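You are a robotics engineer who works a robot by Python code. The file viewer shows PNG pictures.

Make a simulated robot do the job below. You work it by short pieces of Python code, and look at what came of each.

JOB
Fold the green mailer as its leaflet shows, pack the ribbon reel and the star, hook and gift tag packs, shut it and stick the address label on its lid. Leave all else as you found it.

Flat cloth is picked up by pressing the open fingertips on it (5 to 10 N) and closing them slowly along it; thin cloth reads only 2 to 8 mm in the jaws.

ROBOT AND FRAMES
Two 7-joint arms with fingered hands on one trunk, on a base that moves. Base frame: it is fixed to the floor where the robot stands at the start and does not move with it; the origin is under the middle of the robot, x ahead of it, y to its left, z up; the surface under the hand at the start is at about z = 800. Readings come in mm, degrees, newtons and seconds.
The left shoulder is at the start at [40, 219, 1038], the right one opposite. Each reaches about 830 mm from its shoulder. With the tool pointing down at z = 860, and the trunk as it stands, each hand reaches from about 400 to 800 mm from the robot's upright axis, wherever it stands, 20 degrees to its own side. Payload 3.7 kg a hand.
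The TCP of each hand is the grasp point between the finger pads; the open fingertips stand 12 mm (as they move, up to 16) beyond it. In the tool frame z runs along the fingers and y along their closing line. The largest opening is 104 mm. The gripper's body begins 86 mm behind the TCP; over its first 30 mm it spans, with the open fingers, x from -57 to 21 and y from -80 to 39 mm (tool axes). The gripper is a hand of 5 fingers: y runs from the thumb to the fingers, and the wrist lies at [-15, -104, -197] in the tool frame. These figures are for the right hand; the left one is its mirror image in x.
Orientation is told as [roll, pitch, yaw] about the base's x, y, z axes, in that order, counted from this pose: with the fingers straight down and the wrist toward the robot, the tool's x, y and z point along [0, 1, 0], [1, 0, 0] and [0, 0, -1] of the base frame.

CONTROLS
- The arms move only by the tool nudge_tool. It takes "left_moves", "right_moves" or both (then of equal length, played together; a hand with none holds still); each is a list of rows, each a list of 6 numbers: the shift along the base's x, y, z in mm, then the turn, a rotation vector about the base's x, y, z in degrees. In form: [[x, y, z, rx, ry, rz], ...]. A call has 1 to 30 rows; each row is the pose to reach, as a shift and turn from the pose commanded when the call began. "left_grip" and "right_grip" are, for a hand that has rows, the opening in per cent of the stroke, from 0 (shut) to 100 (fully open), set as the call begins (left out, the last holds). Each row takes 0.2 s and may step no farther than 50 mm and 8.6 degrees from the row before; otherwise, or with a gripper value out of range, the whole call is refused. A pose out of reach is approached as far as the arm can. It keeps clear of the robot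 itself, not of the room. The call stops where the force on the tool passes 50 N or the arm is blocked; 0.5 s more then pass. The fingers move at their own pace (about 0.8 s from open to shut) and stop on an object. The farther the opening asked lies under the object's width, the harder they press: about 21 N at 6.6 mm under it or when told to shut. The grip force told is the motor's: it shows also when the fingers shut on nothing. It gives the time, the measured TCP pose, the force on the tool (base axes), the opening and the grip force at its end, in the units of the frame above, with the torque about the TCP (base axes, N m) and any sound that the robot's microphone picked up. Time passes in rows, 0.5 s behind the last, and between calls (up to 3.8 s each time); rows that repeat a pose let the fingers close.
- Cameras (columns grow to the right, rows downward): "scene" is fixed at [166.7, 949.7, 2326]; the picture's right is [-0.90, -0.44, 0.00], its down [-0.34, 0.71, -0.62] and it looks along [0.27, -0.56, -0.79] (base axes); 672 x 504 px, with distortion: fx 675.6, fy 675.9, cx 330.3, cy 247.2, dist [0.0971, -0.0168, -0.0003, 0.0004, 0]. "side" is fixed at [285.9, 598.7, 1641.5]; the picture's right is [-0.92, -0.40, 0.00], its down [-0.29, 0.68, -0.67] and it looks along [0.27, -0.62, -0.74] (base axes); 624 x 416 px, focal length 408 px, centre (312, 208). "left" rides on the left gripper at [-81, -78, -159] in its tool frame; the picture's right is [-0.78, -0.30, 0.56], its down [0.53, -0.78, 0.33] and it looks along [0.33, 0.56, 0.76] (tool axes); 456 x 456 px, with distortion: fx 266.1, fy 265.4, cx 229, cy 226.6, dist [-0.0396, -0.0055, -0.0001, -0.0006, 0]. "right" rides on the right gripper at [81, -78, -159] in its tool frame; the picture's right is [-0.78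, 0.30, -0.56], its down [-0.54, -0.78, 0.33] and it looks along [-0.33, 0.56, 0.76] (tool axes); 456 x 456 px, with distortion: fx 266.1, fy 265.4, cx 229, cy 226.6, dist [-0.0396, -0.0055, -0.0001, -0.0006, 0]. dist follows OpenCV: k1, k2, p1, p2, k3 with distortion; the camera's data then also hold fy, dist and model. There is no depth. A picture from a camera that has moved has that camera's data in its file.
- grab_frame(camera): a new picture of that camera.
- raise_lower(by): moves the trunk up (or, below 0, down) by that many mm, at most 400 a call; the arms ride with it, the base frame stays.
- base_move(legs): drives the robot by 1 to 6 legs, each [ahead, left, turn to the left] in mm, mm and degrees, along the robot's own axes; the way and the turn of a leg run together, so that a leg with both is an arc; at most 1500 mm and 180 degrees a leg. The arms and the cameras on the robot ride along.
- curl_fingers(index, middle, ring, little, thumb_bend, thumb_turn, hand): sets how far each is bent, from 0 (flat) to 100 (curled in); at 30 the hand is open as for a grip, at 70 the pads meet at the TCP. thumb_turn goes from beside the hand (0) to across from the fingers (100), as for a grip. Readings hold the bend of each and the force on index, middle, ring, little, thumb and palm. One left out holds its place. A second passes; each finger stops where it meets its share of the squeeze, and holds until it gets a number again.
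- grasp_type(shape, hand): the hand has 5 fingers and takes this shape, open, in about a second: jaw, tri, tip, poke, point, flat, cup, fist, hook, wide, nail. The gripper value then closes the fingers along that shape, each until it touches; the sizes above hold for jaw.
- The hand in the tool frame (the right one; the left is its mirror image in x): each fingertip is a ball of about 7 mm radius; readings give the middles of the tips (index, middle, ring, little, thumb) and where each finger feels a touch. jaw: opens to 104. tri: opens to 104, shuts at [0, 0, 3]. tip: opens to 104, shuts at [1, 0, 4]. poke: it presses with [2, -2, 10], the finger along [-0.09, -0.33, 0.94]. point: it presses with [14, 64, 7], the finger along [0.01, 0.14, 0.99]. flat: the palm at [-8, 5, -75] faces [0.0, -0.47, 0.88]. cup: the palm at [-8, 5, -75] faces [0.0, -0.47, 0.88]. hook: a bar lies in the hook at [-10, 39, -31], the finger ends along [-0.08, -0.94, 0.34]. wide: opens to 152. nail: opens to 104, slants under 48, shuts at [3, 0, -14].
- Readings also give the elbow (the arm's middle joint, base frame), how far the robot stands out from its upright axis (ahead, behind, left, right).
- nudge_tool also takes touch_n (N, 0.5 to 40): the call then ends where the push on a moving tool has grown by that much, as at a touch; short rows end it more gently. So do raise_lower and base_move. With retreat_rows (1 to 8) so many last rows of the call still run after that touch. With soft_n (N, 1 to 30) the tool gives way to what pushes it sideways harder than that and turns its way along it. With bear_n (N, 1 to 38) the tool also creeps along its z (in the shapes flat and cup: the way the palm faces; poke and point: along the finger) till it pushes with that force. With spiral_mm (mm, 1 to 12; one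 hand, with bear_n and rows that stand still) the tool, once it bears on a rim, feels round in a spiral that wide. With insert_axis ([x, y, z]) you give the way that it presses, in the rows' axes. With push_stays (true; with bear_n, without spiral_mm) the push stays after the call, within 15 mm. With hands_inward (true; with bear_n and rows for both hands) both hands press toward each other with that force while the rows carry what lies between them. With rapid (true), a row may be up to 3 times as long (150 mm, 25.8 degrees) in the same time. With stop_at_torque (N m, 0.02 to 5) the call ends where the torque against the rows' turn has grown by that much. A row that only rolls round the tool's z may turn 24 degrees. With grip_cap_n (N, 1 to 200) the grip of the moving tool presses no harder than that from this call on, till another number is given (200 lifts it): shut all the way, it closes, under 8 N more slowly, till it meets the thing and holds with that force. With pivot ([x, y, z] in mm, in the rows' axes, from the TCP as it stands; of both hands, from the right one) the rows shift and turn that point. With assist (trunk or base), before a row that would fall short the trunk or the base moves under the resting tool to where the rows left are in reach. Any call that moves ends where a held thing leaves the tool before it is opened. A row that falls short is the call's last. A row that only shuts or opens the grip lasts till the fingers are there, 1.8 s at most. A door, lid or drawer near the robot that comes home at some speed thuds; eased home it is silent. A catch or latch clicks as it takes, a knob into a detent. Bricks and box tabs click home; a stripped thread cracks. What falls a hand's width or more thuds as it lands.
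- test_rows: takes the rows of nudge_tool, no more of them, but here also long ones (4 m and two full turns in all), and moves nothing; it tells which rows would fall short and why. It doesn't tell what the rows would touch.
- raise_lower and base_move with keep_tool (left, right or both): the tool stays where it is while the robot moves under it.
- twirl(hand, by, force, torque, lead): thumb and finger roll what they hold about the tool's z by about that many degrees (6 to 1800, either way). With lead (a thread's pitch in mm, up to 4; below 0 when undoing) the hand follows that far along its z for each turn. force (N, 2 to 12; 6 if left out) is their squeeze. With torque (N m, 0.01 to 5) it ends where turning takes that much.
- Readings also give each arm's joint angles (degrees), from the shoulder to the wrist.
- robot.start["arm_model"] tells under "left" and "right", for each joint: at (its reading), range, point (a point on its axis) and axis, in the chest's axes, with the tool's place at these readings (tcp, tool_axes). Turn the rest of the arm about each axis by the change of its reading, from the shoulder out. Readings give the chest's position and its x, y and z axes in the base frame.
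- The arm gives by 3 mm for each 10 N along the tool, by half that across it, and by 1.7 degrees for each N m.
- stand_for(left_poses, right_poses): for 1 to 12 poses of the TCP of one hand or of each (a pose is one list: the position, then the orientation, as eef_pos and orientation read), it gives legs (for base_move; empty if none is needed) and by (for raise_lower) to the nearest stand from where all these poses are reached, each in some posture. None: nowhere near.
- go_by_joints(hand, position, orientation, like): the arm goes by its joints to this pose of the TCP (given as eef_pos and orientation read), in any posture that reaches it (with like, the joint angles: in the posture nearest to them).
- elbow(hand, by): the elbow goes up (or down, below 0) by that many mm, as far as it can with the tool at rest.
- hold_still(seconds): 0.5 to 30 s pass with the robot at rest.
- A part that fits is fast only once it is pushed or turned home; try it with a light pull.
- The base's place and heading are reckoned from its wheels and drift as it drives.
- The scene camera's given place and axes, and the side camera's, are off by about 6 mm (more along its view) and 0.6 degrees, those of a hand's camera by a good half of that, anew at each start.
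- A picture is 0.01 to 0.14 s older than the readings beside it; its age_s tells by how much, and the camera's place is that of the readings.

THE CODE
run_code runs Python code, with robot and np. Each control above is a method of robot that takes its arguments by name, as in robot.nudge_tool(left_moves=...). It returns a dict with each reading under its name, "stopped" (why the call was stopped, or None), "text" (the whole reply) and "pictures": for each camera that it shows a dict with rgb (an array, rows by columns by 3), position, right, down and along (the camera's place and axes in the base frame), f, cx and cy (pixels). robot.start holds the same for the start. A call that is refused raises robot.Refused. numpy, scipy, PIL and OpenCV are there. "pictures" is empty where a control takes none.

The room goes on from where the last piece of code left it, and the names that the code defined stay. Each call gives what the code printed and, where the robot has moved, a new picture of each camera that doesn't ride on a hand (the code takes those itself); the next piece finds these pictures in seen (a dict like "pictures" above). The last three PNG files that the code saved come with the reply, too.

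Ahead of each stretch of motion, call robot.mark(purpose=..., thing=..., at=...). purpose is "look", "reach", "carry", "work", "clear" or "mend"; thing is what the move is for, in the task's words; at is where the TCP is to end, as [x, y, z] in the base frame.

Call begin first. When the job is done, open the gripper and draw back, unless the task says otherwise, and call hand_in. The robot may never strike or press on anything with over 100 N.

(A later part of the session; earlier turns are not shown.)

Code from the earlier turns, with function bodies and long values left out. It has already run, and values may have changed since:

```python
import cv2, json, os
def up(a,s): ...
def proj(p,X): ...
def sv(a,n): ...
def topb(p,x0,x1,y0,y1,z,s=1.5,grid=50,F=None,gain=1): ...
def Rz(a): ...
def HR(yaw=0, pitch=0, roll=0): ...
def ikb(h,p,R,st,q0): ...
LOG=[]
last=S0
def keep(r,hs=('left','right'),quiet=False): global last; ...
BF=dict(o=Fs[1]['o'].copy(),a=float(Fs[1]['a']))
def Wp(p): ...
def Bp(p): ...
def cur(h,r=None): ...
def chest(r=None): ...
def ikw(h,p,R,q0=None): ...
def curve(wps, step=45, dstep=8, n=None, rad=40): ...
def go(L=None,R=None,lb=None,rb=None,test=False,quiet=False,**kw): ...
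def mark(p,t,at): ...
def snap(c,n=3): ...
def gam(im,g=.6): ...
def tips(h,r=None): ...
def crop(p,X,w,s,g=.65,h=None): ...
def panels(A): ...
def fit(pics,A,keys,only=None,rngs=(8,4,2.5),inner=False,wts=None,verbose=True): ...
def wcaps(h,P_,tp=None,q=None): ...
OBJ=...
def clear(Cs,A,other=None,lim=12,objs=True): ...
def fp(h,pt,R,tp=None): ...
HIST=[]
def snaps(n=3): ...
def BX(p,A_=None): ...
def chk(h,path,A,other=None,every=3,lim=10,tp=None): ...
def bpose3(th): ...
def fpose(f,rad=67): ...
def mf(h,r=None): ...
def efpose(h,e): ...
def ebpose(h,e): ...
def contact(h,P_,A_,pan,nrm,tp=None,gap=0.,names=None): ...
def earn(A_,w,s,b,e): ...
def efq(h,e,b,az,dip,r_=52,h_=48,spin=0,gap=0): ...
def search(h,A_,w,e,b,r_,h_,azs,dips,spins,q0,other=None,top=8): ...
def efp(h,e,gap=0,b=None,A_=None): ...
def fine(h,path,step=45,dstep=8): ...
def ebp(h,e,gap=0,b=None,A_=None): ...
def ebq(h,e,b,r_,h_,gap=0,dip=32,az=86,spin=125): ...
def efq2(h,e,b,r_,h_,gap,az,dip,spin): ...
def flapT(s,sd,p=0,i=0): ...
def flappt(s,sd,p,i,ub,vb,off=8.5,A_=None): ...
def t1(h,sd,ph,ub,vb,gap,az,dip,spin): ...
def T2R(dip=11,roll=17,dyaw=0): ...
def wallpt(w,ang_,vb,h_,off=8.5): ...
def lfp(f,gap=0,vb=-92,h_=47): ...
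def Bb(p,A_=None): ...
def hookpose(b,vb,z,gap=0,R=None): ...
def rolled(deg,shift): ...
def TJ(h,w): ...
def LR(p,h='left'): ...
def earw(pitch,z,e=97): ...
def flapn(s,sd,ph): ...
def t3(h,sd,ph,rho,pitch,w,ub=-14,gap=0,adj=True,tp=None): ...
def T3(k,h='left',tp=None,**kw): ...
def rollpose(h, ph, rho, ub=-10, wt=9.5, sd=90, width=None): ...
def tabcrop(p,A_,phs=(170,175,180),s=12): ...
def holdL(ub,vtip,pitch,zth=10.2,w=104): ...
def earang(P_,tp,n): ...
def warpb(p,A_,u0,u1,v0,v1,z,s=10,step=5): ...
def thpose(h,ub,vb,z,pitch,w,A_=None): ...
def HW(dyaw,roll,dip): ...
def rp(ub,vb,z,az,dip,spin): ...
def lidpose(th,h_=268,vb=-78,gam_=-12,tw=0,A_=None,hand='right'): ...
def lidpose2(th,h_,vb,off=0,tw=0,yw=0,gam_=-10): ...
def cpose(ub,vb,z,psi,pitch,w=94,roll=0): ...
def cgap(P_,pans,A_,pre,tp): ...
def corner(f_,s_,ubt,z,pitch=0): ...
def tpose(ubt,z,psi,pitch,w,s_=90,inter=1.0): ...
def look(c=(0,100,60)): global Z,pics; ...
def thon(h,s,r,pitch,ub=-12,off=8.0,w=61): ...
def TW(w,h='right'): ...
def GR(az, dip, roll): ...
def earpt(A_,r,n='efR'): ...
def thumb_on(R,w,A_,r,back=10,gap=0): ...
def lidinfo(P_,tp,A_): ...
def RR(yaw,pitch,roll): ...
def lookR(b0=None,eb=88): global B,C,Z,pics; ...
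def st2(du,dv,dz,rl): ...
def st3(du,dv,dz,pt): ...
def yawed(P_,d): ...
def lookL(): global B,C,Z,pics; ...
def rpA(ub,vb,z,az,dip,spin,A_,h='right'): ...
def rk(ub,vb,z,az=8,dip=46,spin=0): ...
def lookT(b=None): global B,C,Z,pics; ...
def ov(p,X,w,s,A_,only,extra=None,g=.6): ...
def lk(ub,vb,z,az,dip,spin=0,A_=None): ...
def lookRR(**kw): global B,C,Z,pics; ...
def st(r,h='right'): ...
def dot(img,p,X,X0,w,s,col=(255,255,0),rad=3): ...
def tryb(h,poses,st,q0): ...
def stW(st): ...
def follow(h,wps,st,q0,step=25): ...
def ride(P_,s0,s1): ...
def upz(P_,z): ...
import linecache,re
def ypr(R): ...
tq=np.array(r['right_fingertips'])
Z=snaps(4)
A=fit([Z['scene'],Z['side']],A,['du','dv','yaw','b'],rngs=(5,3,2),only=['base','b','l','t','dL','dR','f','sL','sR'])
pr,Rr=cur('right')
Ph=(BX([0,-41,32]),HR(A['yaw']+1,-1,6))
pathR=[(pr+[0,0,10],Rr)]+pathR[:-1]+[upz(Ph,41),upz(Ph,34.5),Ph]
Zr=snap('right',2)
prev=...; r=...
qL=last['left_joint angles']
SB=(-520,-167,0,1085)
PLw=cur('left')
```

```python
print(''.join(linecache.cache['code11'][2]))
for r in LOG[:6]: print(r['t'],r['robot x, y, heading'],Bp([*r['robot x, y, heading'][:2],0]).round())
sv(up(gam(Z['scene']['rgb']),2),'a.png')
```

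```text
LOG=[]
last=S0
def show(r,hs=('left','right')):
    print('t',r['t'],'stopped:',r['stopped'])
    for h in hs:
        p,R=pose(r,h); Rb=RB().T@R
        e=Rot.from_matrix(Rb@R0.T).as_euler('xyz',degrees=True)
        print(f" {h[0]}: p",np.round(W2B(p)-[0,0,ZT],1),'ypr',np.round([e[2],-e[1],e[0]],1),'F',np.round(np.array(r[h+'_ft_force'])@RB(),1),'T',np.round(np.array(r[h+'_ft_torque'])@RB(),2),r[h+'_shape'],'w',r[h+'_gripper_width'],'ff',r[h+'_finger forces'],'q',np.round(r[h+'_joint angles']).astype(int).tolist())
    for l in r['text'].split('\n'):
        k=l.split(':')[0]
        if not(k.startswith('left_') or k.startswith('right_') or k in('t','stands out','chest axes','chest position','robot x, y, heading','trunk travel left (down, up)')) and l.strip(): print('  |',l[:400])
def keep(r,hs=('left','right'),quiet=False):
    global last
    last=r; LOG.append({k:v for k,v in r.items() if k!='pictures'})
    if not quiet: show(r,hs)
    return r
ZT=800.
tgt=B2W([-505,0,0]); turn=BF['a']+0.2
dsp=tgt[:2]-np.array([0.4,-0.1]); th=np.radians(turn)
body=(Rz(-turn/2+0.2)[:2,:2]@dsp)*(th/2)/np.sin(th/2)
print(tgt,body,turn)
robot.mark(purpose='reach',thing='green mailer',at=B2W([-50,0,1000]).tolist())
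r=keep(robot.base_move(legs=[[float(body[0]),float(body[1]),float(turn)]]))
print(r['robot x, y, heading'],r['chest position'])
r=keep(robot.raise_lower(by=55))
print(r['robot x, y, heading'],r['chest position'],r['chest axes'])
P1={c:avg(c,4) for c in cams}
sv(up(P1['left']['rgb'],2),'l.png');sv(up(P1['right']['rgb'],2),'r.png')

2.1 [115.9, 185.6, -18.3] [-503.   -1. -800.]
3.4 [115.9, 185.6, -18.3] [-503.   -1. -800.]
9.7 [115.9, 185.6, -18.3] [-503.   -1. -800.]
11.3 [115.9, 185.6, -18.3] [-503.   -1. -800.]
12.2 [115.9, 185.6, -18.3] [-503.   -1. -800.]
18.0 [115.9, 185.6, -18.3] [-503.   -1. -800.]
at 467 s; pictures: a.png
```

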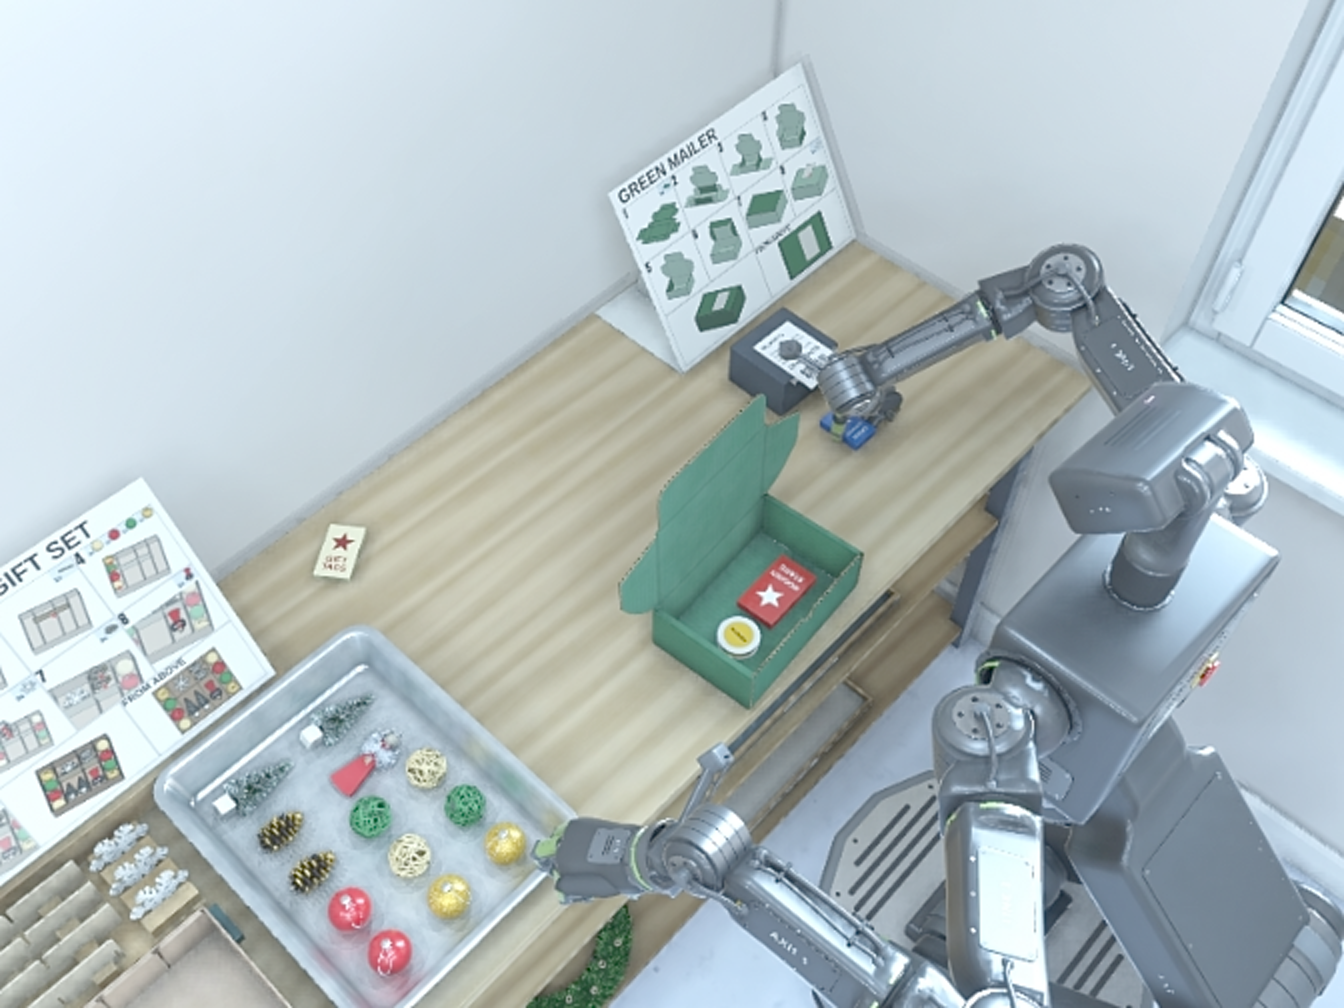

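```python
ims=[]
for tt in(407.4,410.1):
    h=[h for h in HIST if abs(h[0]-tt)<.1][0][1]
    p=h['right']
    im=topb(p,-1500,-100,-300,1500,0,s=.5,grid=200)
    ims.append(im)
sv(np.hstack(ims),'a.png')
```

```text
at 467 s; pictures: a.png
```

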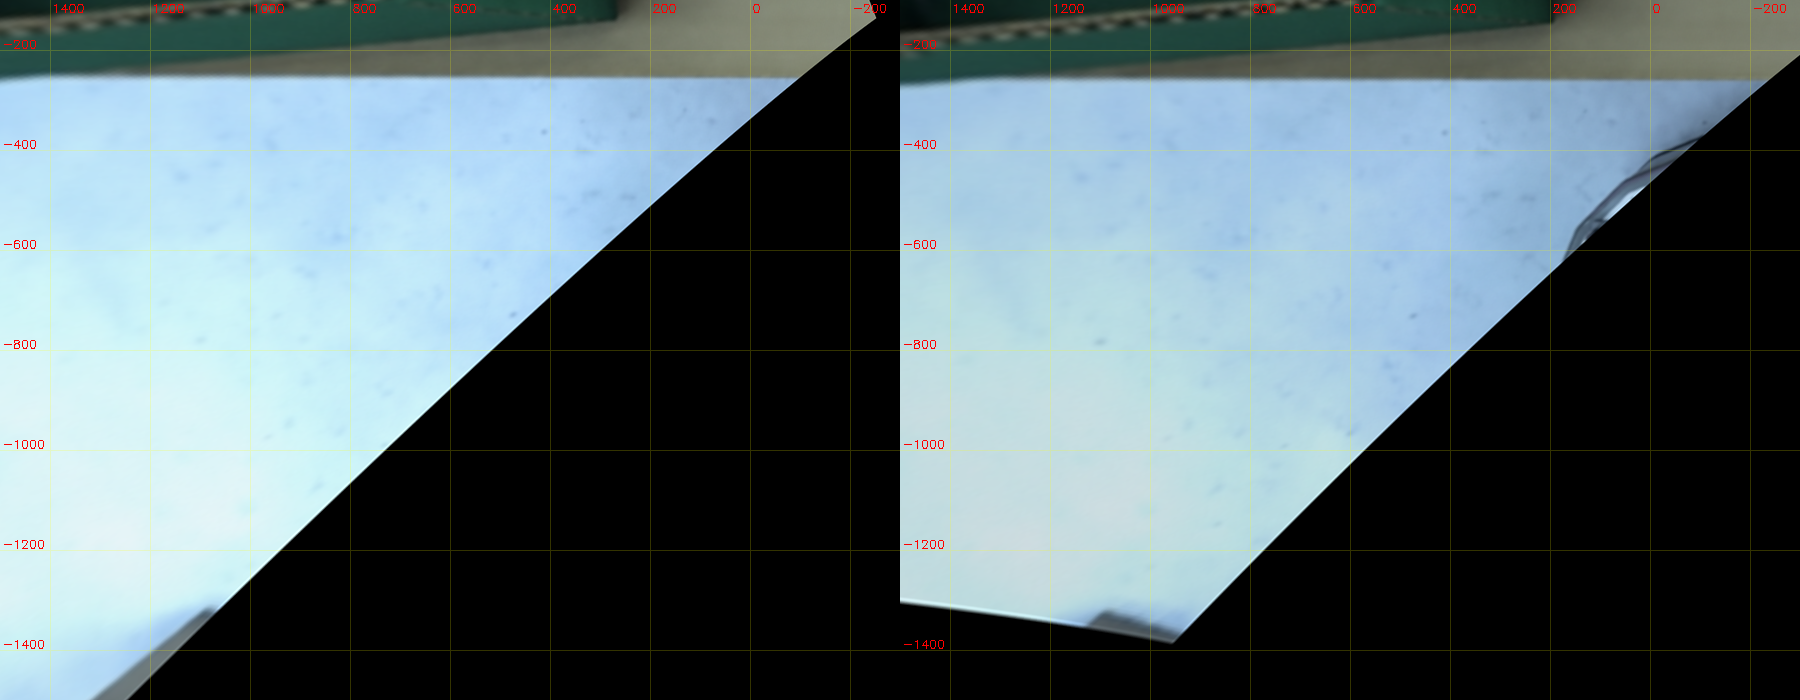

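```python
X=Wp([-850,400,-800]); out=[]
for t,Zs,_ in HIST:
    for c in('left','right'):
        if c not in Zs: continue
        p=Zs[c]; d=X-np.array(p['position'])
        if d@np.array(p['along'])/np.linalg.norm(d)>.62:
            uv=proj(p,X)
            if 5<uv[0]<451 and 5<uv[1]<451: out.append((t,c,uv.round(),p))
print([(o[0],o[1],o[2].tolist()) for o in out])
if out:
    sel=out[::max(1,len(out)//3)][:3]
    sv(np.hstack([topb(o[3],-1500,-100,-500,1000,0,s=.4,grid=200) for o in sel]),'a.png')
```

```text
[(315.9, 'left', [448.0, 148.0]), (413.1, 'right', [19.0, 83.0]), (413.1, 'right', [19.0, 83.0]), (418.1, 'right', [27.0, 84.0]), (420.4, 'right', [27.0, 84.0]), (420.4, 'right', [27.0, 84.0])]
at 467 s; pictures: a.png
```

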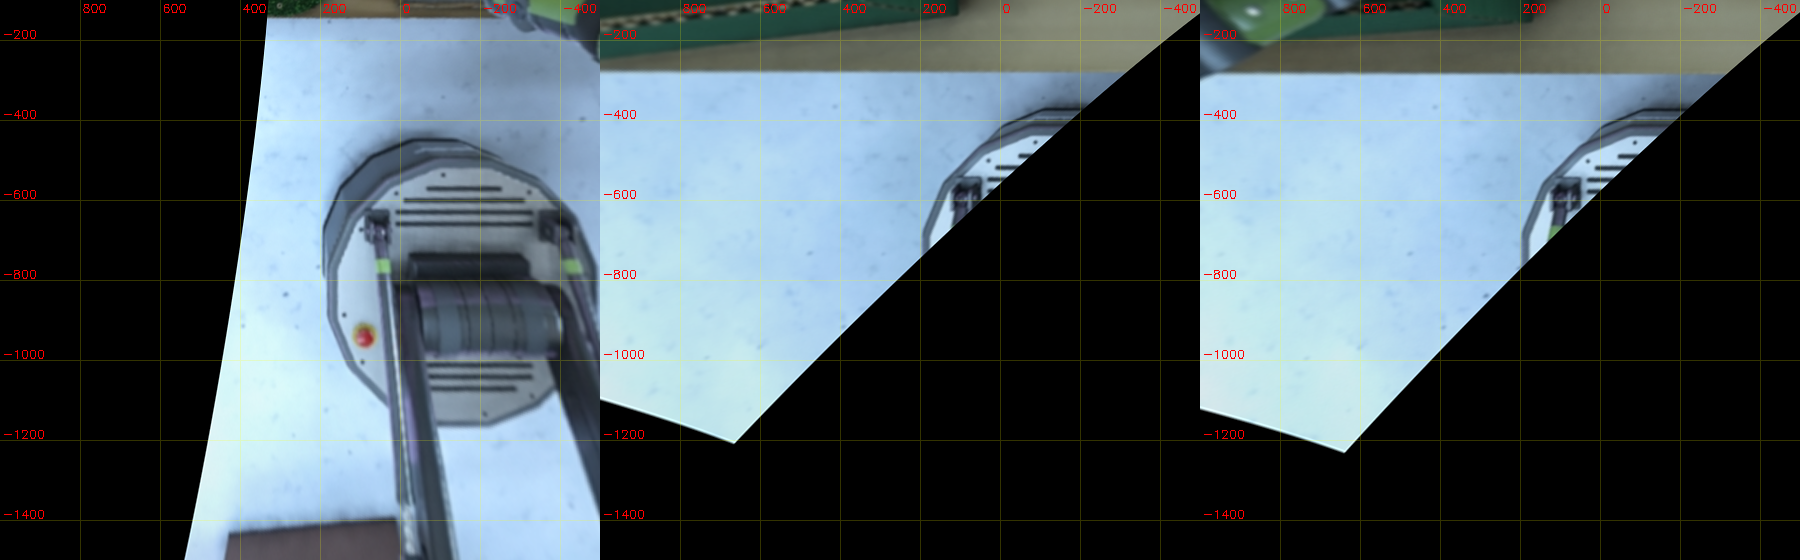

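```python
def basepose():
    b=last['robot x, y, heading']; p=Bp([b[0],b[1],0]); return np.array([p[0],p[1],b[2]-BF['a']])
def legto(tg,b=None):
    b=basepose() if b is None else b; turn=tg[2]-b[2]; th=np.radians(turn)
    k=1 if abs(th)<1e-6 else (th/2)/np.sin(th/2)
    body=Rz(-b[2]-turn/2)[:2,:2]@(np.array(tg[:2])-b[:2])*k
    return [float(body[0]),float(body[1]),float(turn)]
def arc(leg,b,f):
    th=np.radians(leg[2]*f); k=1 if abs(th)<1e-6 else np.sin(th/2)/(th/2)
    d=Rz(b[2]+leg[2]*f/2)[:2,:2]@np.array(leg[:2])*f*k
    return np.array([b[0]+d[0],b[1]+d[1],b[2]+leg[2]*f])
def ridechk(leg,caps,A_,lim=60,n=8):
    b=basepose()
    for f in np.arange(n+1)/n:
        s=arc(leg,b,f); M=Rz(s[2]-b[2]); tr=lambda X:M@(X-[b[0],b[1],0])+[s[0],s[1],0]
        print(s.round(),[{k:v for k,v in clear([(nm,tr(a),tr(c),r) for nm,a,c,r in Cs],A_,lim=lim).items()} for Cs in caps])
print(basepose())
leg=legto((-519,105,-50)); print(leg)
pr,Rr=cur('right')
WR=(np.array([-195,-345,150.]),HR(-5,8,0))
pathR=[(pr+[0,0,3],Rr),(pr+[0,0,16],Rr)]+curve([(pr+[0,0,16],Rr),(pr+[-8,0,105],Rr),WR],step=42,dstep=8,rad=40)
q=last['right_joint angles']
for P_ in pathR: q=ikw('right',*P_,q)[0]
print(q.round(),go(R=pathR,test=True).split('\n')[0])
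ridechk(leg,[wcaps('left',cur('left'),q=last['left_joint angles']),wcaps('right',WR,q=q)],A)
```

```text
[-5.29098984e+02 -1.64580065e+02 -3.78241203e-01]
[-108.97047509383175, 256.1747567815511, -49.621758796887036]
[111.  59. -95. 143.  62. -94. 100.] right hand would fall short: row 9, 10, 11 (row 9: joint 4 at its end (1 is at the shoulder); short by 9.0 mm and 1.0 degrees; the last pose is in reach with the trunk moved by -150.0 mm; with assist the robot looks for a place from which the rows are in reach)
[-529. -165.   -0.] [{}, {}]
[-541. -132.   -7.] [{}, {}]
[-549.  -98.  -13.] [{}, {}]
[-553.  -63.  -19.] [{}, {}]
[-554.  -29.  -25.] [{}, {}]
[-551.    6.  -31.] [{}, {}]
[-544.   40.  -38.] [{}, {}]
[-533.   73.  -44.] [{}, {}]
[-519.  105.  -50.] [{}, {}]
at 467 s; pictures: scene, side
```

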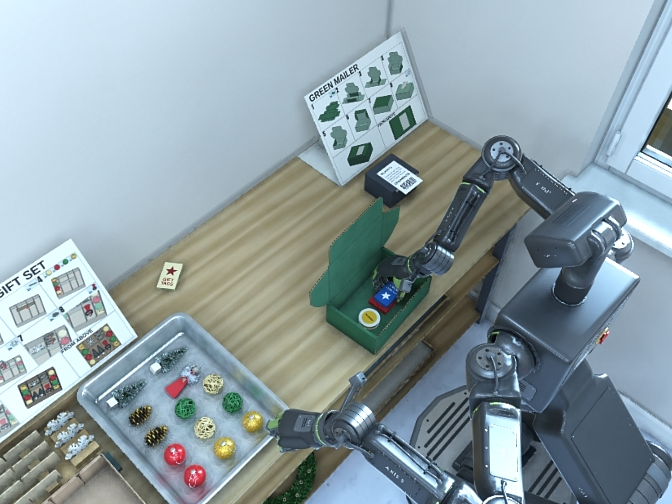

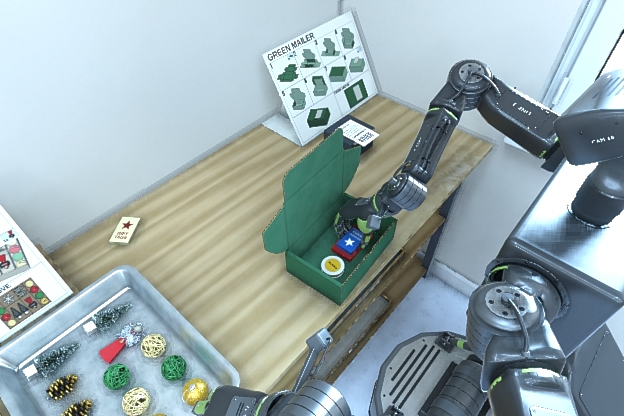

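```python
WR=(np.array([-135,-345,145.]),HR(0,3,3))
pathR=[(pr+[0,0,3],Rr),(pr+[0,0,16],Rr)]+curve([(pr+[0,0,16],Rr),(pr+[-8,0,105],Rr),WR],step=42,dstep=8,rad=40)
q=last['right_joint angles']
for P_ in pathR: q=ikw('right',*P_,q)[0]
t=go(R=pathR,test=True).split('\n')[0]; print(q.round(),t)
ridechk(leg,[wcaps('right',WR,q=q)],A,lim=50,n=6)
if t.startswith('every'):
    mark('clear','hook pack',WR[0])
    r=go(R=[(pr,Rr)]*3,right_grip=58,quiet=True); print(r['stopped'],r['right_gripper_width'],r['right_finger forces'])
    if r['right_gripper_width']>52 and max(r['right_finger forces'])<1:
        r=go(R=pathR); print(Bp(r['right_elbow']))
```

```text
[ 99.  61. -87. 140.  63. -84.  81.] every row is in reach
[-529. -165.   -0.] [{}]
[-544. -121.   -9.] [{}]
[-552.  -75.  -17.] [{}]
[-554.  -29.  -25.] [{}]
[-549.   17.  -33.] [{}]
[-537.   62.  -42.] [{}]
[-519.  105.  -50.] [{}]
None 61.7 [0.0, 0.0, 0.0, 0.1, 0.0, 0.0]
t 471.3 stopped: None
 l: p [-262.2  384.8  167.8] ypr [25.3  4.9 -0.2] F [ 0.6  0.6 -0.8] T [0.02 0.03 0.02] tri w 68.8 ff [0.1, 0.0, 0.0, 0.1, 0.0, 0.1] q [77, 130, -70, 124, 85, -55, 26]
 r: p [-134.8 -344.   145. ] ypr [-0.4  3.   3.1] F [-0.1 -0.4 -0.1] T [0.01 0.   0.  ] jaw w 61.7 ff [0.1, 0.0, 0.1, 0.1, 0.0, 0.0] q [122, 59, -111, 140, 65, -73, 88]
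  | right joints allow a turn about the tool's z of: [120.0, -240.0]
[-333.15549964 -650.8145358   372.3       ]
at 471 s; pictures: scene, side
```

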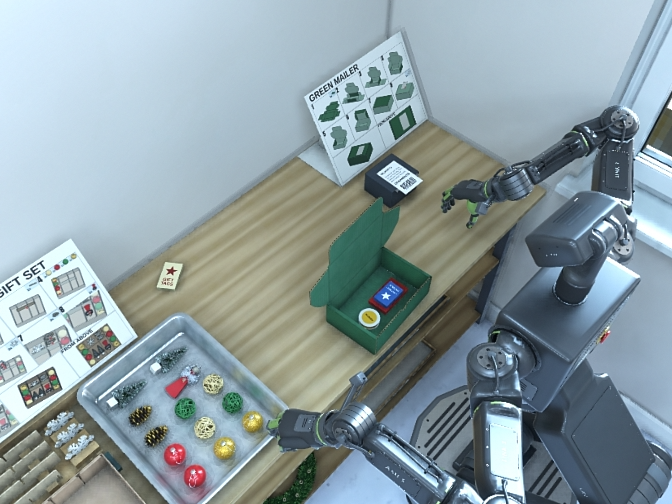

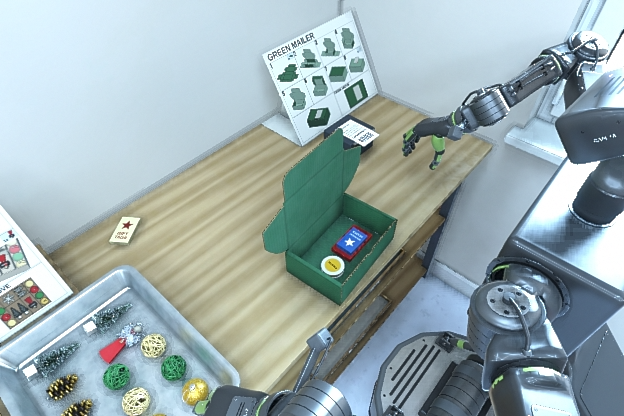

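```python
leg=legto((-519,105,-50))
mark('reach','gift tag pack',[75,260,167])
r=keep(robot.base_move(legs=[leg])); print(basepose(),chest()[0])
Z=snaps(4)
sv(up(gam(Z['left']['rgb']),2),'a.png')
sv(np.hstack([topb(Z[c],290,430,195,335,812,s=4,grid=10) for c in('left','scene','side')]),'b.png')
```

```text
t 474.4 stopped: None
 l: p [ 75.9 250.9 166.7] ypr [-25.2   5.   -0.3] F [ 0.4 -0.6  0.2] T [0.03 0.02 0.05] tri w 68.8 ff [0.0, 0.0, 0.0, 0.0, 0.0, 0.1] q [77, 130, -70, 124, 85, -55, 26]
 r: p [-405.  -313.2  146.9] ypr [-50.6   3.1   3.1] F [ 0.5  0.4 -0.1] T [ 0.    0.   -0.01] jaw w 61.7 ff [0.0, 0.1, 0.0, 0.0, 0.0, 0.1] q [122, 59, -111, 140, 65, -73, 87]
[-521.34131383   99.89539442  -50.7782412 ] [-520.46038353  103.65224973  282.5       ]
at 474 s; pictures: scene, side, a.png, b.png
```

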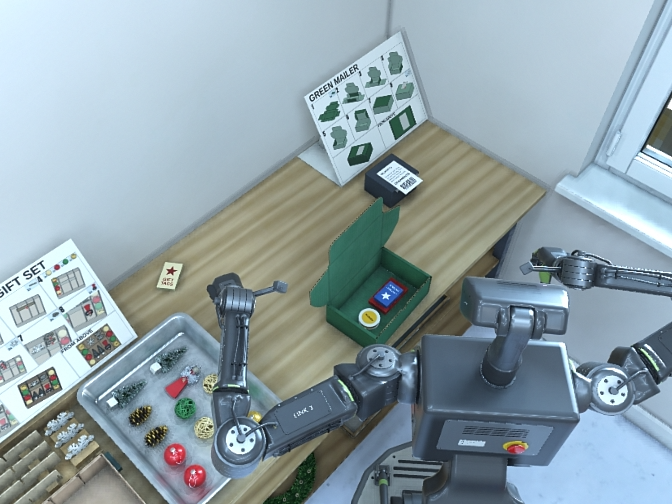

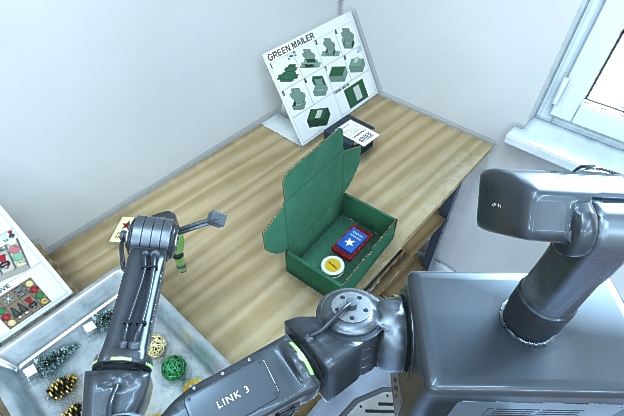

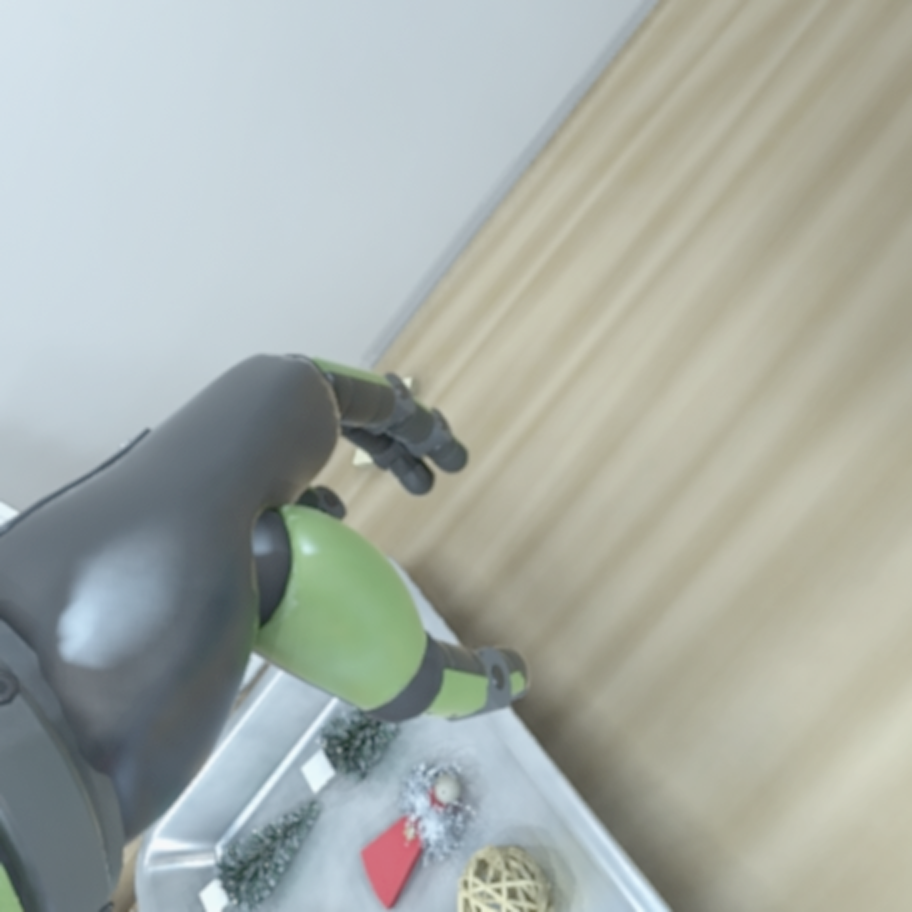

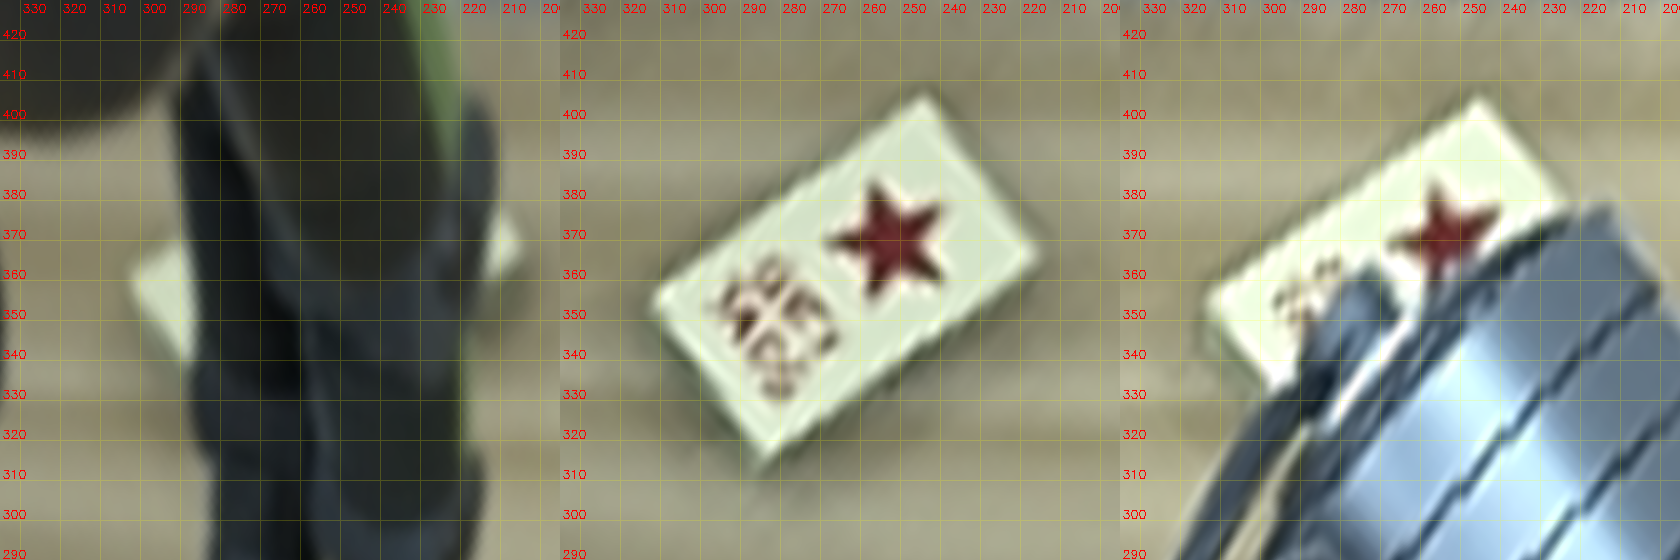

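```python
Gg=(np.array([364,254,13.]),HR(37.5,2,0))
pl,Rl=cur('left')
pathL=curve([(pl,Rl),(np.array([340,252,125.]),HR(33,2,0)),upz(Gg,70)],step=40,dstep=8,rad=40)
chk('left',pathL+[Gg],A,every=2,lim=50)
t=go(L=pathL+[Gg],test=True).split('\n')[0]; print(t)
if t.startswith('every'):
    mark('reach','gift tag pack',Gg[0])
    r=go(L=pathL,left_grip=66)
    Zl=snap('left',3)
    sv(np.hstack([topb(Zl,290,430,185,325,812,s=5,grid=10),cv2.resize(gam(Zl['rgb']),(700,700))]),'b.png')
    print(Bp(Zl['position']),Bp(r['left_elbow']))
```

```text
l 0 [110. 251. 161.] e0 m24 [79, 123, -71, 119, 77, -60, 36] {}
l 2 [180. 251. 150.] e0 m34 [64, 113, -63, 106, 69, -62, 53] {}
l 4 [249. 252. 139.] e0 m45 [45, 100, -44, 89, 62, -70, 62] {}
l 6 [318. 252. 127.] e0 m33 [63, 78, -47, 64, 44, -82, 59] {}
l 8 [364. 254.  70.] e0 m33 [73, 64, -58, 35, 39, -73, 60] {}
l 9 [364. 254.  13.] e0 m29 [66, 62, -57, 31, 40, -66, 63] {'t3-table': 1.5, 'i3-table': 3.2, 'm3-table': 4.1, 'm2-table': 16.8, 'i2-table': 18.6, 't2-table': 22.6, 'r1-table': 37.7}
every row is in reach
t 476.6 stopped: None
 l: p [365.6 251.7  69.7] ypr [37.5  1.5  0.2] F [ 0.2  0.8 -0.9] T [ 0.02 -0.    0.03] tri w 70.5 ff [0.0, 0.0, 0.0, 0.0, 0.0, 0.0] q [72, 64, -55, 36, 38, -74, 60]
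 r: p [-403.7 -313.9  145.2] ypr [-50.7   3.    3.1] F [ 0.2 -0.5  0. ] T [-0.   -0.03 -0.01] jaw w 61.7 ff [0.0, 0.0, 0.1, 0.0, 0.0, 0.0] q [122, 59, -111, 140, 65, -73, 87]
  | left joints allow a turn about the tool's z of: [60.0, -10.0]
[350.03209421 136.91415199 224.1772939 ] [-15.70548435 271.75989902 246.2       ]
at 477 s; pictures: scene, side, b.png
```

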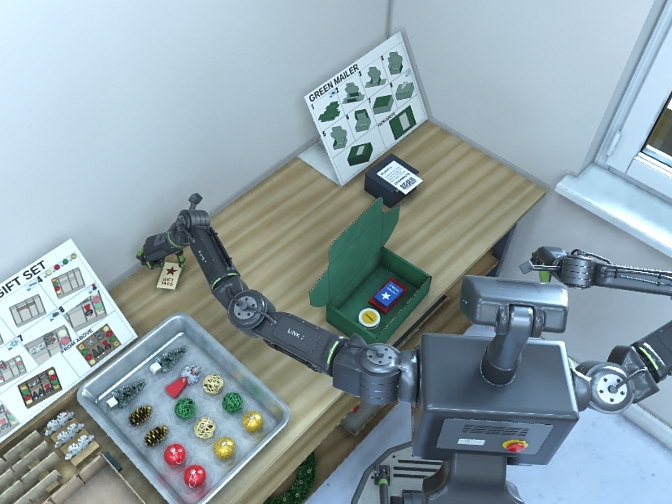

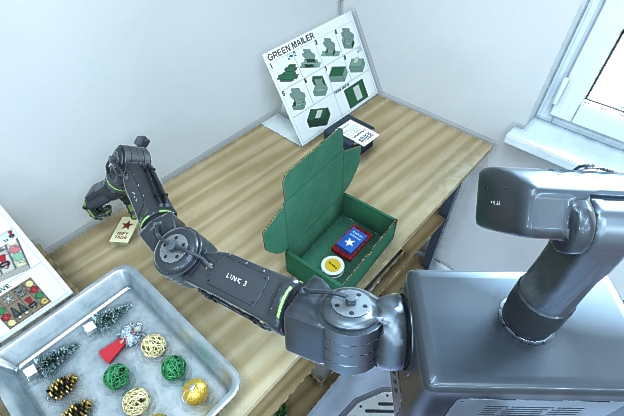

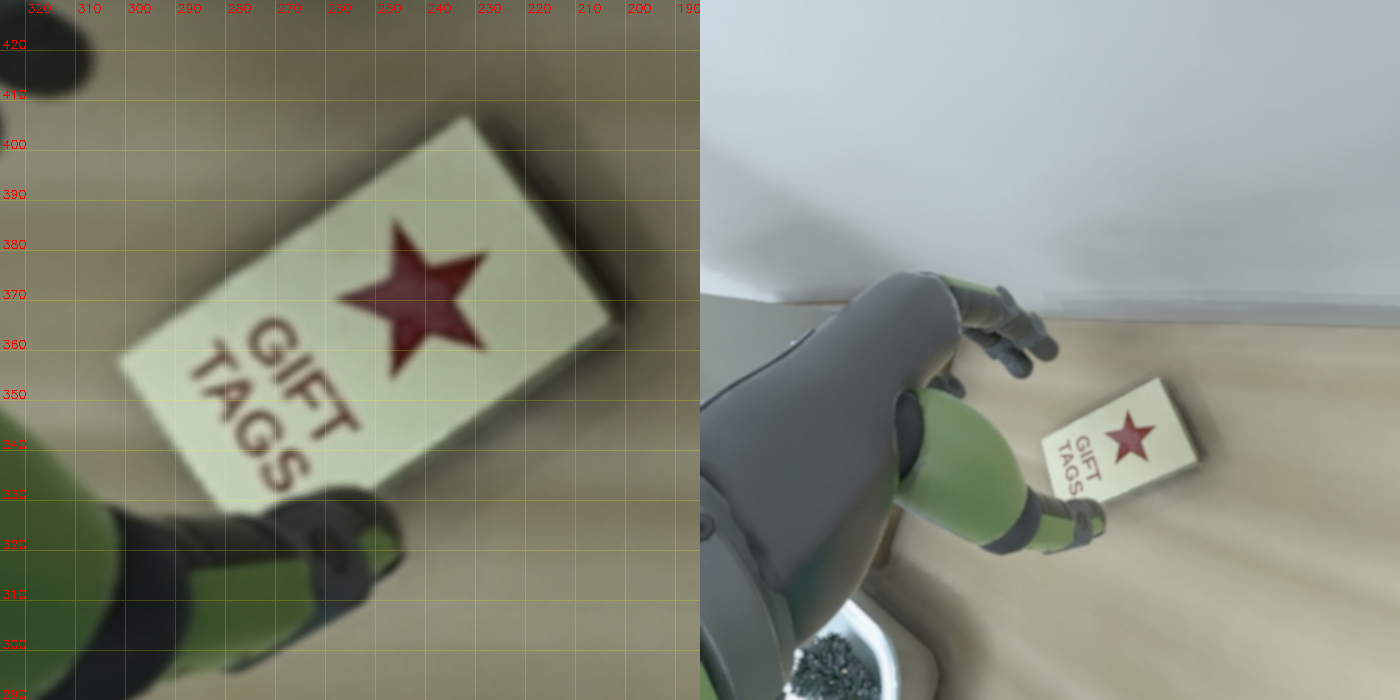

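```python
Gg=(np.array([362,252,12.6]),HR(35.5,2,0))
r=go(L=[upz(Gg,45),upz(Gg,24),upz(Gg,16),Gg],quiet=True); print(cur('left')[0],r['left_finger forces'],r['left_ft_force'],tips('left').round(1).tolist())
if max(r['left_finger forces'])<3:
    r=go(L=[cur('left')]*4,left_grip=0,grip_cap_n=10); print(r['left_fingertips'],r['left_touch'])
Zl=snap('left',2); sv(crop(Zl,Gg[0],240,3.5),'a.png')
```

```text
[362.4054429  252.49395259  13.6       ] [0.1, 0.0, 0.0, 0.0, 3.2, 0.0] [0.0, 0.1, 3.1] [[401.4, 269.1, 11.8], [390.5, 282.5, 10.8], [340.0, 268.2, 70.0], [332.7, 277.1, 74.4], [328.5, 228.8, 9.1]]
at 478 s; pictures: scene, side, a.png
```

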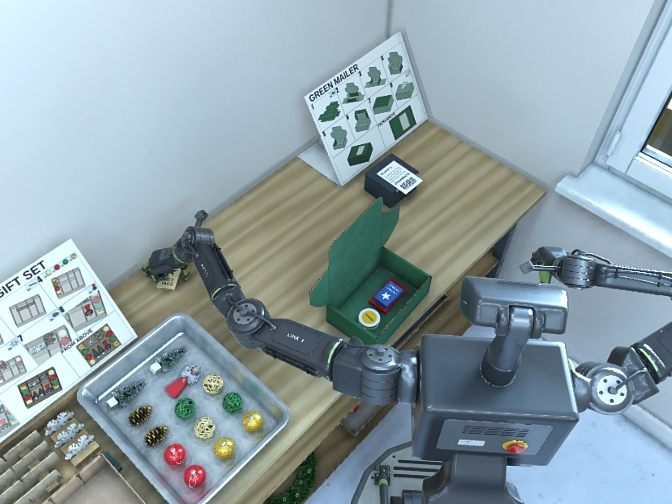

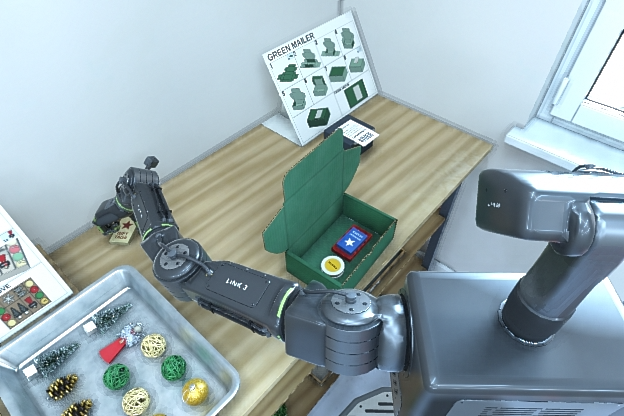

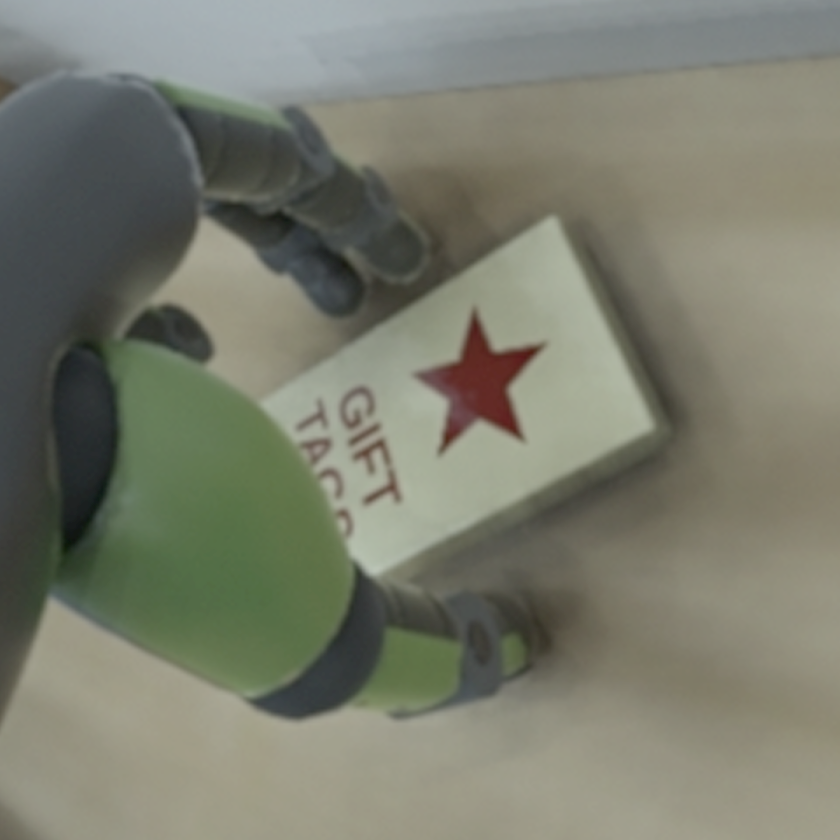

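```python
pl,Rl=cur('left'); Pq=(pl+[0,0,.8],HR(35.5,0.7,0))
r=go(L=[Pq]*4,left_grip=0,grip_cap_n=10); print(r['left_fingertips'],r['left_touch'])
Zl=snap('left',2); sv(crop(Zl,Gg[0],240,3.5),'a.png')
```

```text
t 479.6 stopped: None
 l: p [361.4 253.9  11.7] ypr [35.4  0.8  0.2] F [ 0.2 -0.4 -0.6] T [ 0.02 -0.    0.02] tri w 42.4 ff [5.0, 5.3, 0.0, 0.0, 10.4, 0.0] q [66, 65, -60, 35, 45, -66, 62]
 r: p [-403.8 -313.8  145.2] ypr [-50.7   3.    3.1] F [-0.1  0.3 -1.1] T [ 0.03 -0.01  0.02] jaw w 61.7 ff [0.0, 0.0, 0.0, 0.0, 0.0, 0.0] q [122, 59, -111, 140, 66, -73, 87]
  | left joints allow a turn about the tool's z of: [60.0, -10.0]
[[-8.1, 25.5, 4.1], [9.8, 26.0, 4.6], [25.1, -7.0, -59.9], [35.5, -8.6, -65.7], [-0.8, -34.3, 3.1]] [[-9.0, 20.1, 4.1], [9.0, 20.6, 3.3], None, None, [-0.5, -28.5, 2.5]]
at 480 s; pictures: scene, side, a.png
```

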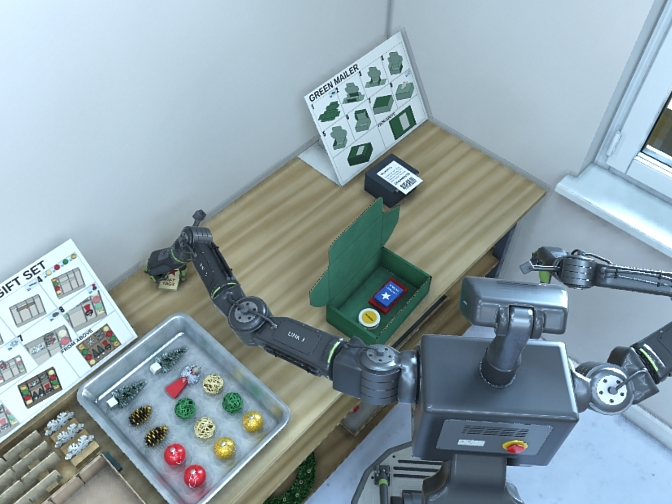

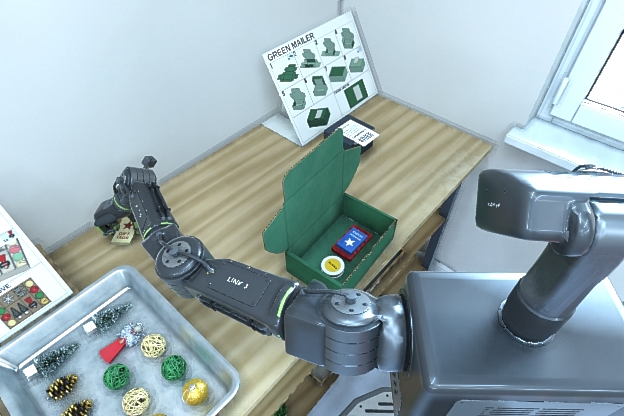

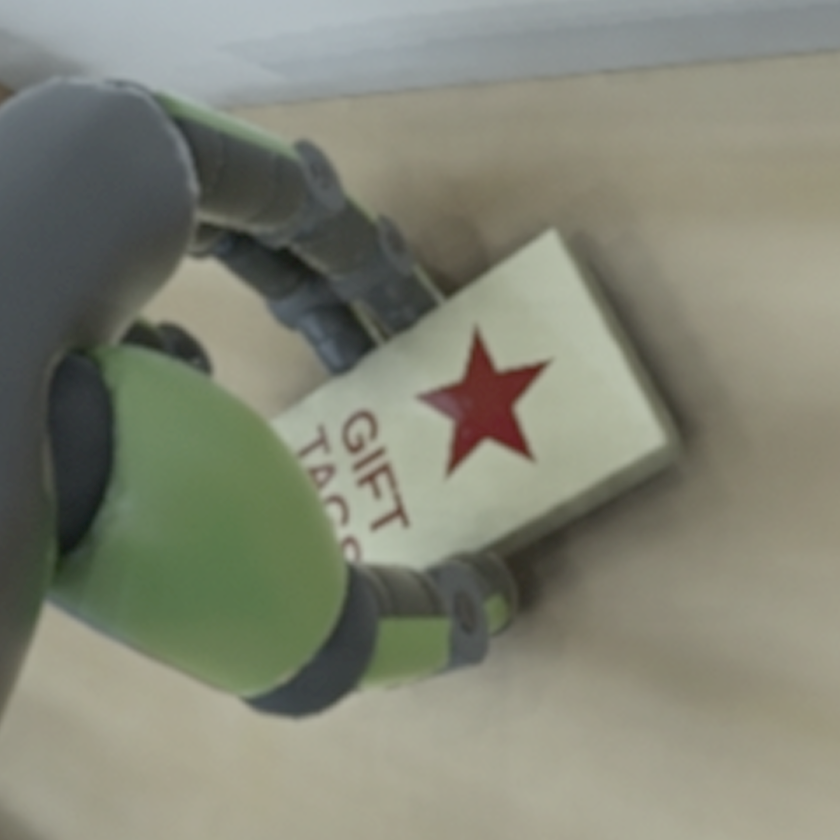

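```python
def TJr(h,w):
    m=np.array([1 if h=='right' else -1,1,1.]); y=w/2+7.4
    return np.array([[6,y,4],[-10.6,y,4.2],[-27.5,y,-.3],[-43,y+1,-12-7*max(0,(w-70)/34)],[0,-y,2.6]])*m
def flapfr(h,ph,r=75,A_=None):
    n='dL' if h=='left' else 'dR'; P=panels({**(A_ or A),n:ph})[n]
    er=(P[6]-P[0])/143; es=(P[4]-(P[0]+64*er))/68; nn=np.cross(es,er)*(1 if h=='left' else -1)
    return P[0]+(r-2)*er,es,nn,er
def flappose(h,ph,w,sc=52,r=75,roll=68,yaw=0,off=8.6,A_=None):
    s=1 if h=='left' else -1; C,es,nn,er=flapfr(h,ph,r,A_)
    R=Rz(s*yaw)@HR((A_ or A)['yaw'],0,-s*roll)
    return fp(h,C+sc*es+off*nn,R,TJr(h,w)[4])
def lidfr(l,t,A_=None):
    P=panels({**(A_ or A),'l':l,'t':t}); L=P['l'];T=P['t']
    H=(L[0]+L[3])/2;K=(L[1]+L[2])/2;ev=(L[3]-L[0])/220; el=(K-H)/np.linalg.norm(K-H)
    et=((T[3]+T[4])/2-K);et/=np.linalg.norm(et)
    return H,K,ev,el,np.cross(ev,el),et,np.cross(ev,et)
print([x.round(2) for x in flapfr('left',0)],[x.round(2) for x in flapfr('right',0)]); print([x.round(2) for x in lidfr(0,0)])
for h in('left','right'):
    for ph,w in[(0,100),(30,100),(60,100),(90,100),(120,100),(140,70),(160,35),(175,8)]:
        P_=flappose(h,ph,w); n='dL' if h=='left' else 'dR'
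        print(h[0],ph,Bb(P_[0]).round(),clear(wcaps(h,P_,tp=TJr(h,w)),{**A,n:ph},lim=14))
```

```text
[array([-41.75,  61.64, 153.63]), array([-0.07,  1.  ,  0.  ]), array([ 1.  ,  0.07, -0.03]), array([0.03, 0.  , 1.  ])] [array([ -25.51, -157.76,  153.63]), array([ 0.07, -1.  ,  0.  ]), array([ 1.  ,  0.07, -0.03]), array([0.03, 0.  , 1.  ])]
[array([-35.92, -48.23,  78.66]), array([-31.28, -47.89, 230.69]), array([-0.07,  1.  ,  0.  ]), array([0.03, 0.  , 1.  ]), array([ 1.  ,  0.07, -0.03]), array([0.03, 0.  , 1.  ]), array([ 1.  ,  0.07, -0.03])]
l 0 [148. 164. 154.] {'t3-dL': 0.2, 't2-dL': 5.1}
l 30 [121. 162. 155.] {'t3-dL': 0.2}
l 60 [ 99. 146. 156.] {'t3-dL': 0.2}
l 90 [ 88. 121. 156.] {'t3-dL': 0.2}
l 120 [ 91.  94. 156.] {'t3-dL': 0.2}
l 140 [ 85.  78. 156.] {'t3-dL': 0.2}
l 160 [ 82.  66. 155.] {'t3-dL': 0.2}
l 175 [ 81.  61. 155.] {'t3-dL': 0.2, 'i3-l': 1.3, 'm3-l': 1.8, 'r3-l': 2.2, 'l3-l': 3.5, 't3-l': 4.7, 'l3-dL': 5.4}
r 0 [ 148. -164.  154.] {'t3-dR': 0.2, 't2-dR': 5.1}
r 30 [ 121. -162.  155.] {'t3-dR': 0.2}
r 60 [  99. -146.  156.] {'t3-dR': 0.2}
r 90 [  88. -121.  156.] {'t3-dR': 0.2}
r 120 [ 91. -94. 156.] {'t3-dR': 0.2}
r 140 [ 85. -78. 156.] {'t3-dR': 0.2}
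r 160 [ 82. -66. 155.] {'t3-dR': 0.2}
r 175 [ 81. -61. 155.] {'t3-dR': 0.2, 'i3-l': 1.3, 'm3-l': 1.8, 'r3-l': 2.2, 'l3-l': 3.5, 't3-l': 4.7, 'l3-dR': 5.4}
at 480 s; pictures: none, as the robot has not moved
```

```python
def tuckpinch(l,t,th,rho=14,vb=-10,roll=0,A_=None):
    H,K,ev,el,nl,et,nt=lidfr(l,t,A_); R=HR((A_ or A)['yaw'],th,roll)
    return (K+rho*et+vb*ev-R@np.array([0,0,3.3]),R)
def tuckthumb(l,t,th,w,rho=48,vb=0,roll=0,A_=None):
    H,K,ev,el,nl,et,nt=lidfr(l,t,A_); R=HR((A_ or A)['yaw'],th,roll)
    return fp('right',K+rho*et+8.6*nt+vb*ev,R,TJr('right',w)[4])
AF={**A,'dL':87,'dR':87}
print('phase1')
for l,t,th in[(0,0,0),(0,0,20),(0,15,40),(0,40,65),(0,65,90),(20,55,85),(40,45,80)]:
    P_=tuckpinch(l,t,th); print(l,t,th,Bb(P_[0]).round(),clear(wcaps('right',P_,tp=TJr('right',2)),{**AF,'l':l,'t':t},lim=12))
print('phase2')
for l,t,th,w in[(20,35,10,100),(22,60,10,100),(25,85,15,100),(40,100,20,90),(55,107,24,70),(64,107,24,58),(70,103,24,58)]:
    P_=tuckthumb(l,t,th,w); print(l,t,th,Bb(P_[0]).round(),clear(wcaps('right',P_,tp=TJr('right',w)),{**AF,'l':l,'t':t},lim=14))
```

```text
phase1
0 0 0 [ 85. -10. 248.] {'t3-t': 0.0, 'r3-t': 0.1, 'i3-t': 0.2, 'm3-t': 0.2, 'l3-t': 0.7, 'm3-l': 7.6, 'i3-l': 7.8}
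0 0 20 [ 84. -10. 248.] {'l3-t': -5.1, 'l1-t': -4.6, 'i1-t': -2.3, 'l2-t': -1.8, 'r3-t': -1.7, 't3-t': -0.3, 'i3-t': -0.1}
0 15 40 [ 79. -10. 247.] {'l1-t': -8.0, 'i1-t': -7.1, 'l3-t': -6.7, 'l2-t': -6.6, 'r1-t': -2.7, 'r3-t': -2.3, 't3-t': -0.6}
0 40 65 [ 73. -10. 243.] {'l1-t': -8.0, 'i1-t': -7.1, 'l3-t': -6.7, 'l2-t': -6.6, 'r1-t': -2.7, 'r3-t': -2.3, 't3-t': -0.6}
0 65 90 [ 69. -10. 237.] {'l1-t': -8.0, 'i1-t': -7.1, 'l3-t': -6.7, 'l2-t': -6.6, 'r1-t': -2.7, 'r3-t': -2.3, 't3-t': -0.6}
20 55 85 [ 16. -10. 227.] {'l3-t': -2.1, 'r3-t': -0.7, 't3-t': -0.0, 'i3-t': 0.2, 'm3-t': 0.2, 'l1-t': 4.1, 'l2-t': 5.2}
40 45 80 [-31. -10. 200.] {'t3-t': -0.1, 'i3-t': 0.1, 'm3-t': 0.1, 'r3-t': 0.4, 'l3-t': 2.1, 'm3-l': 6.9, 'i3-l': 7.1}
phase2
20 35 10 [ 55.  -0. 271.] {'t3-t': 0.2}
22 60 10 [ 38.  -0. 251.] {'t3-t': 0.2}
25 85 15 [ 27.   0. 229.] {'t3-t': 0.2}
40 100 20 [ -4.  -0. 188.] {'t3-t': 0.2}
55 107 24 [-28.   0. 147.] {'t3-t': 0.2}
64 107 24 [-40.  -0. 121.] {'m3-l': -0.4, 'i3-l': -0.3, 't3-t': 0.2, 'r3-l': 2.4, 'l3-l': 10.4}
70 103 24 [-45.  -0. 106.] {'m3-l': -5.9, 'i3-l': -5.7, 'r3-l': -2.7, 't3-t': 0.2, 'l3-l': 6.1, 't3-f': 9.6, 'i2-l': 9.9}
at 480 s; pictures: none, as the robot has not moved
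```

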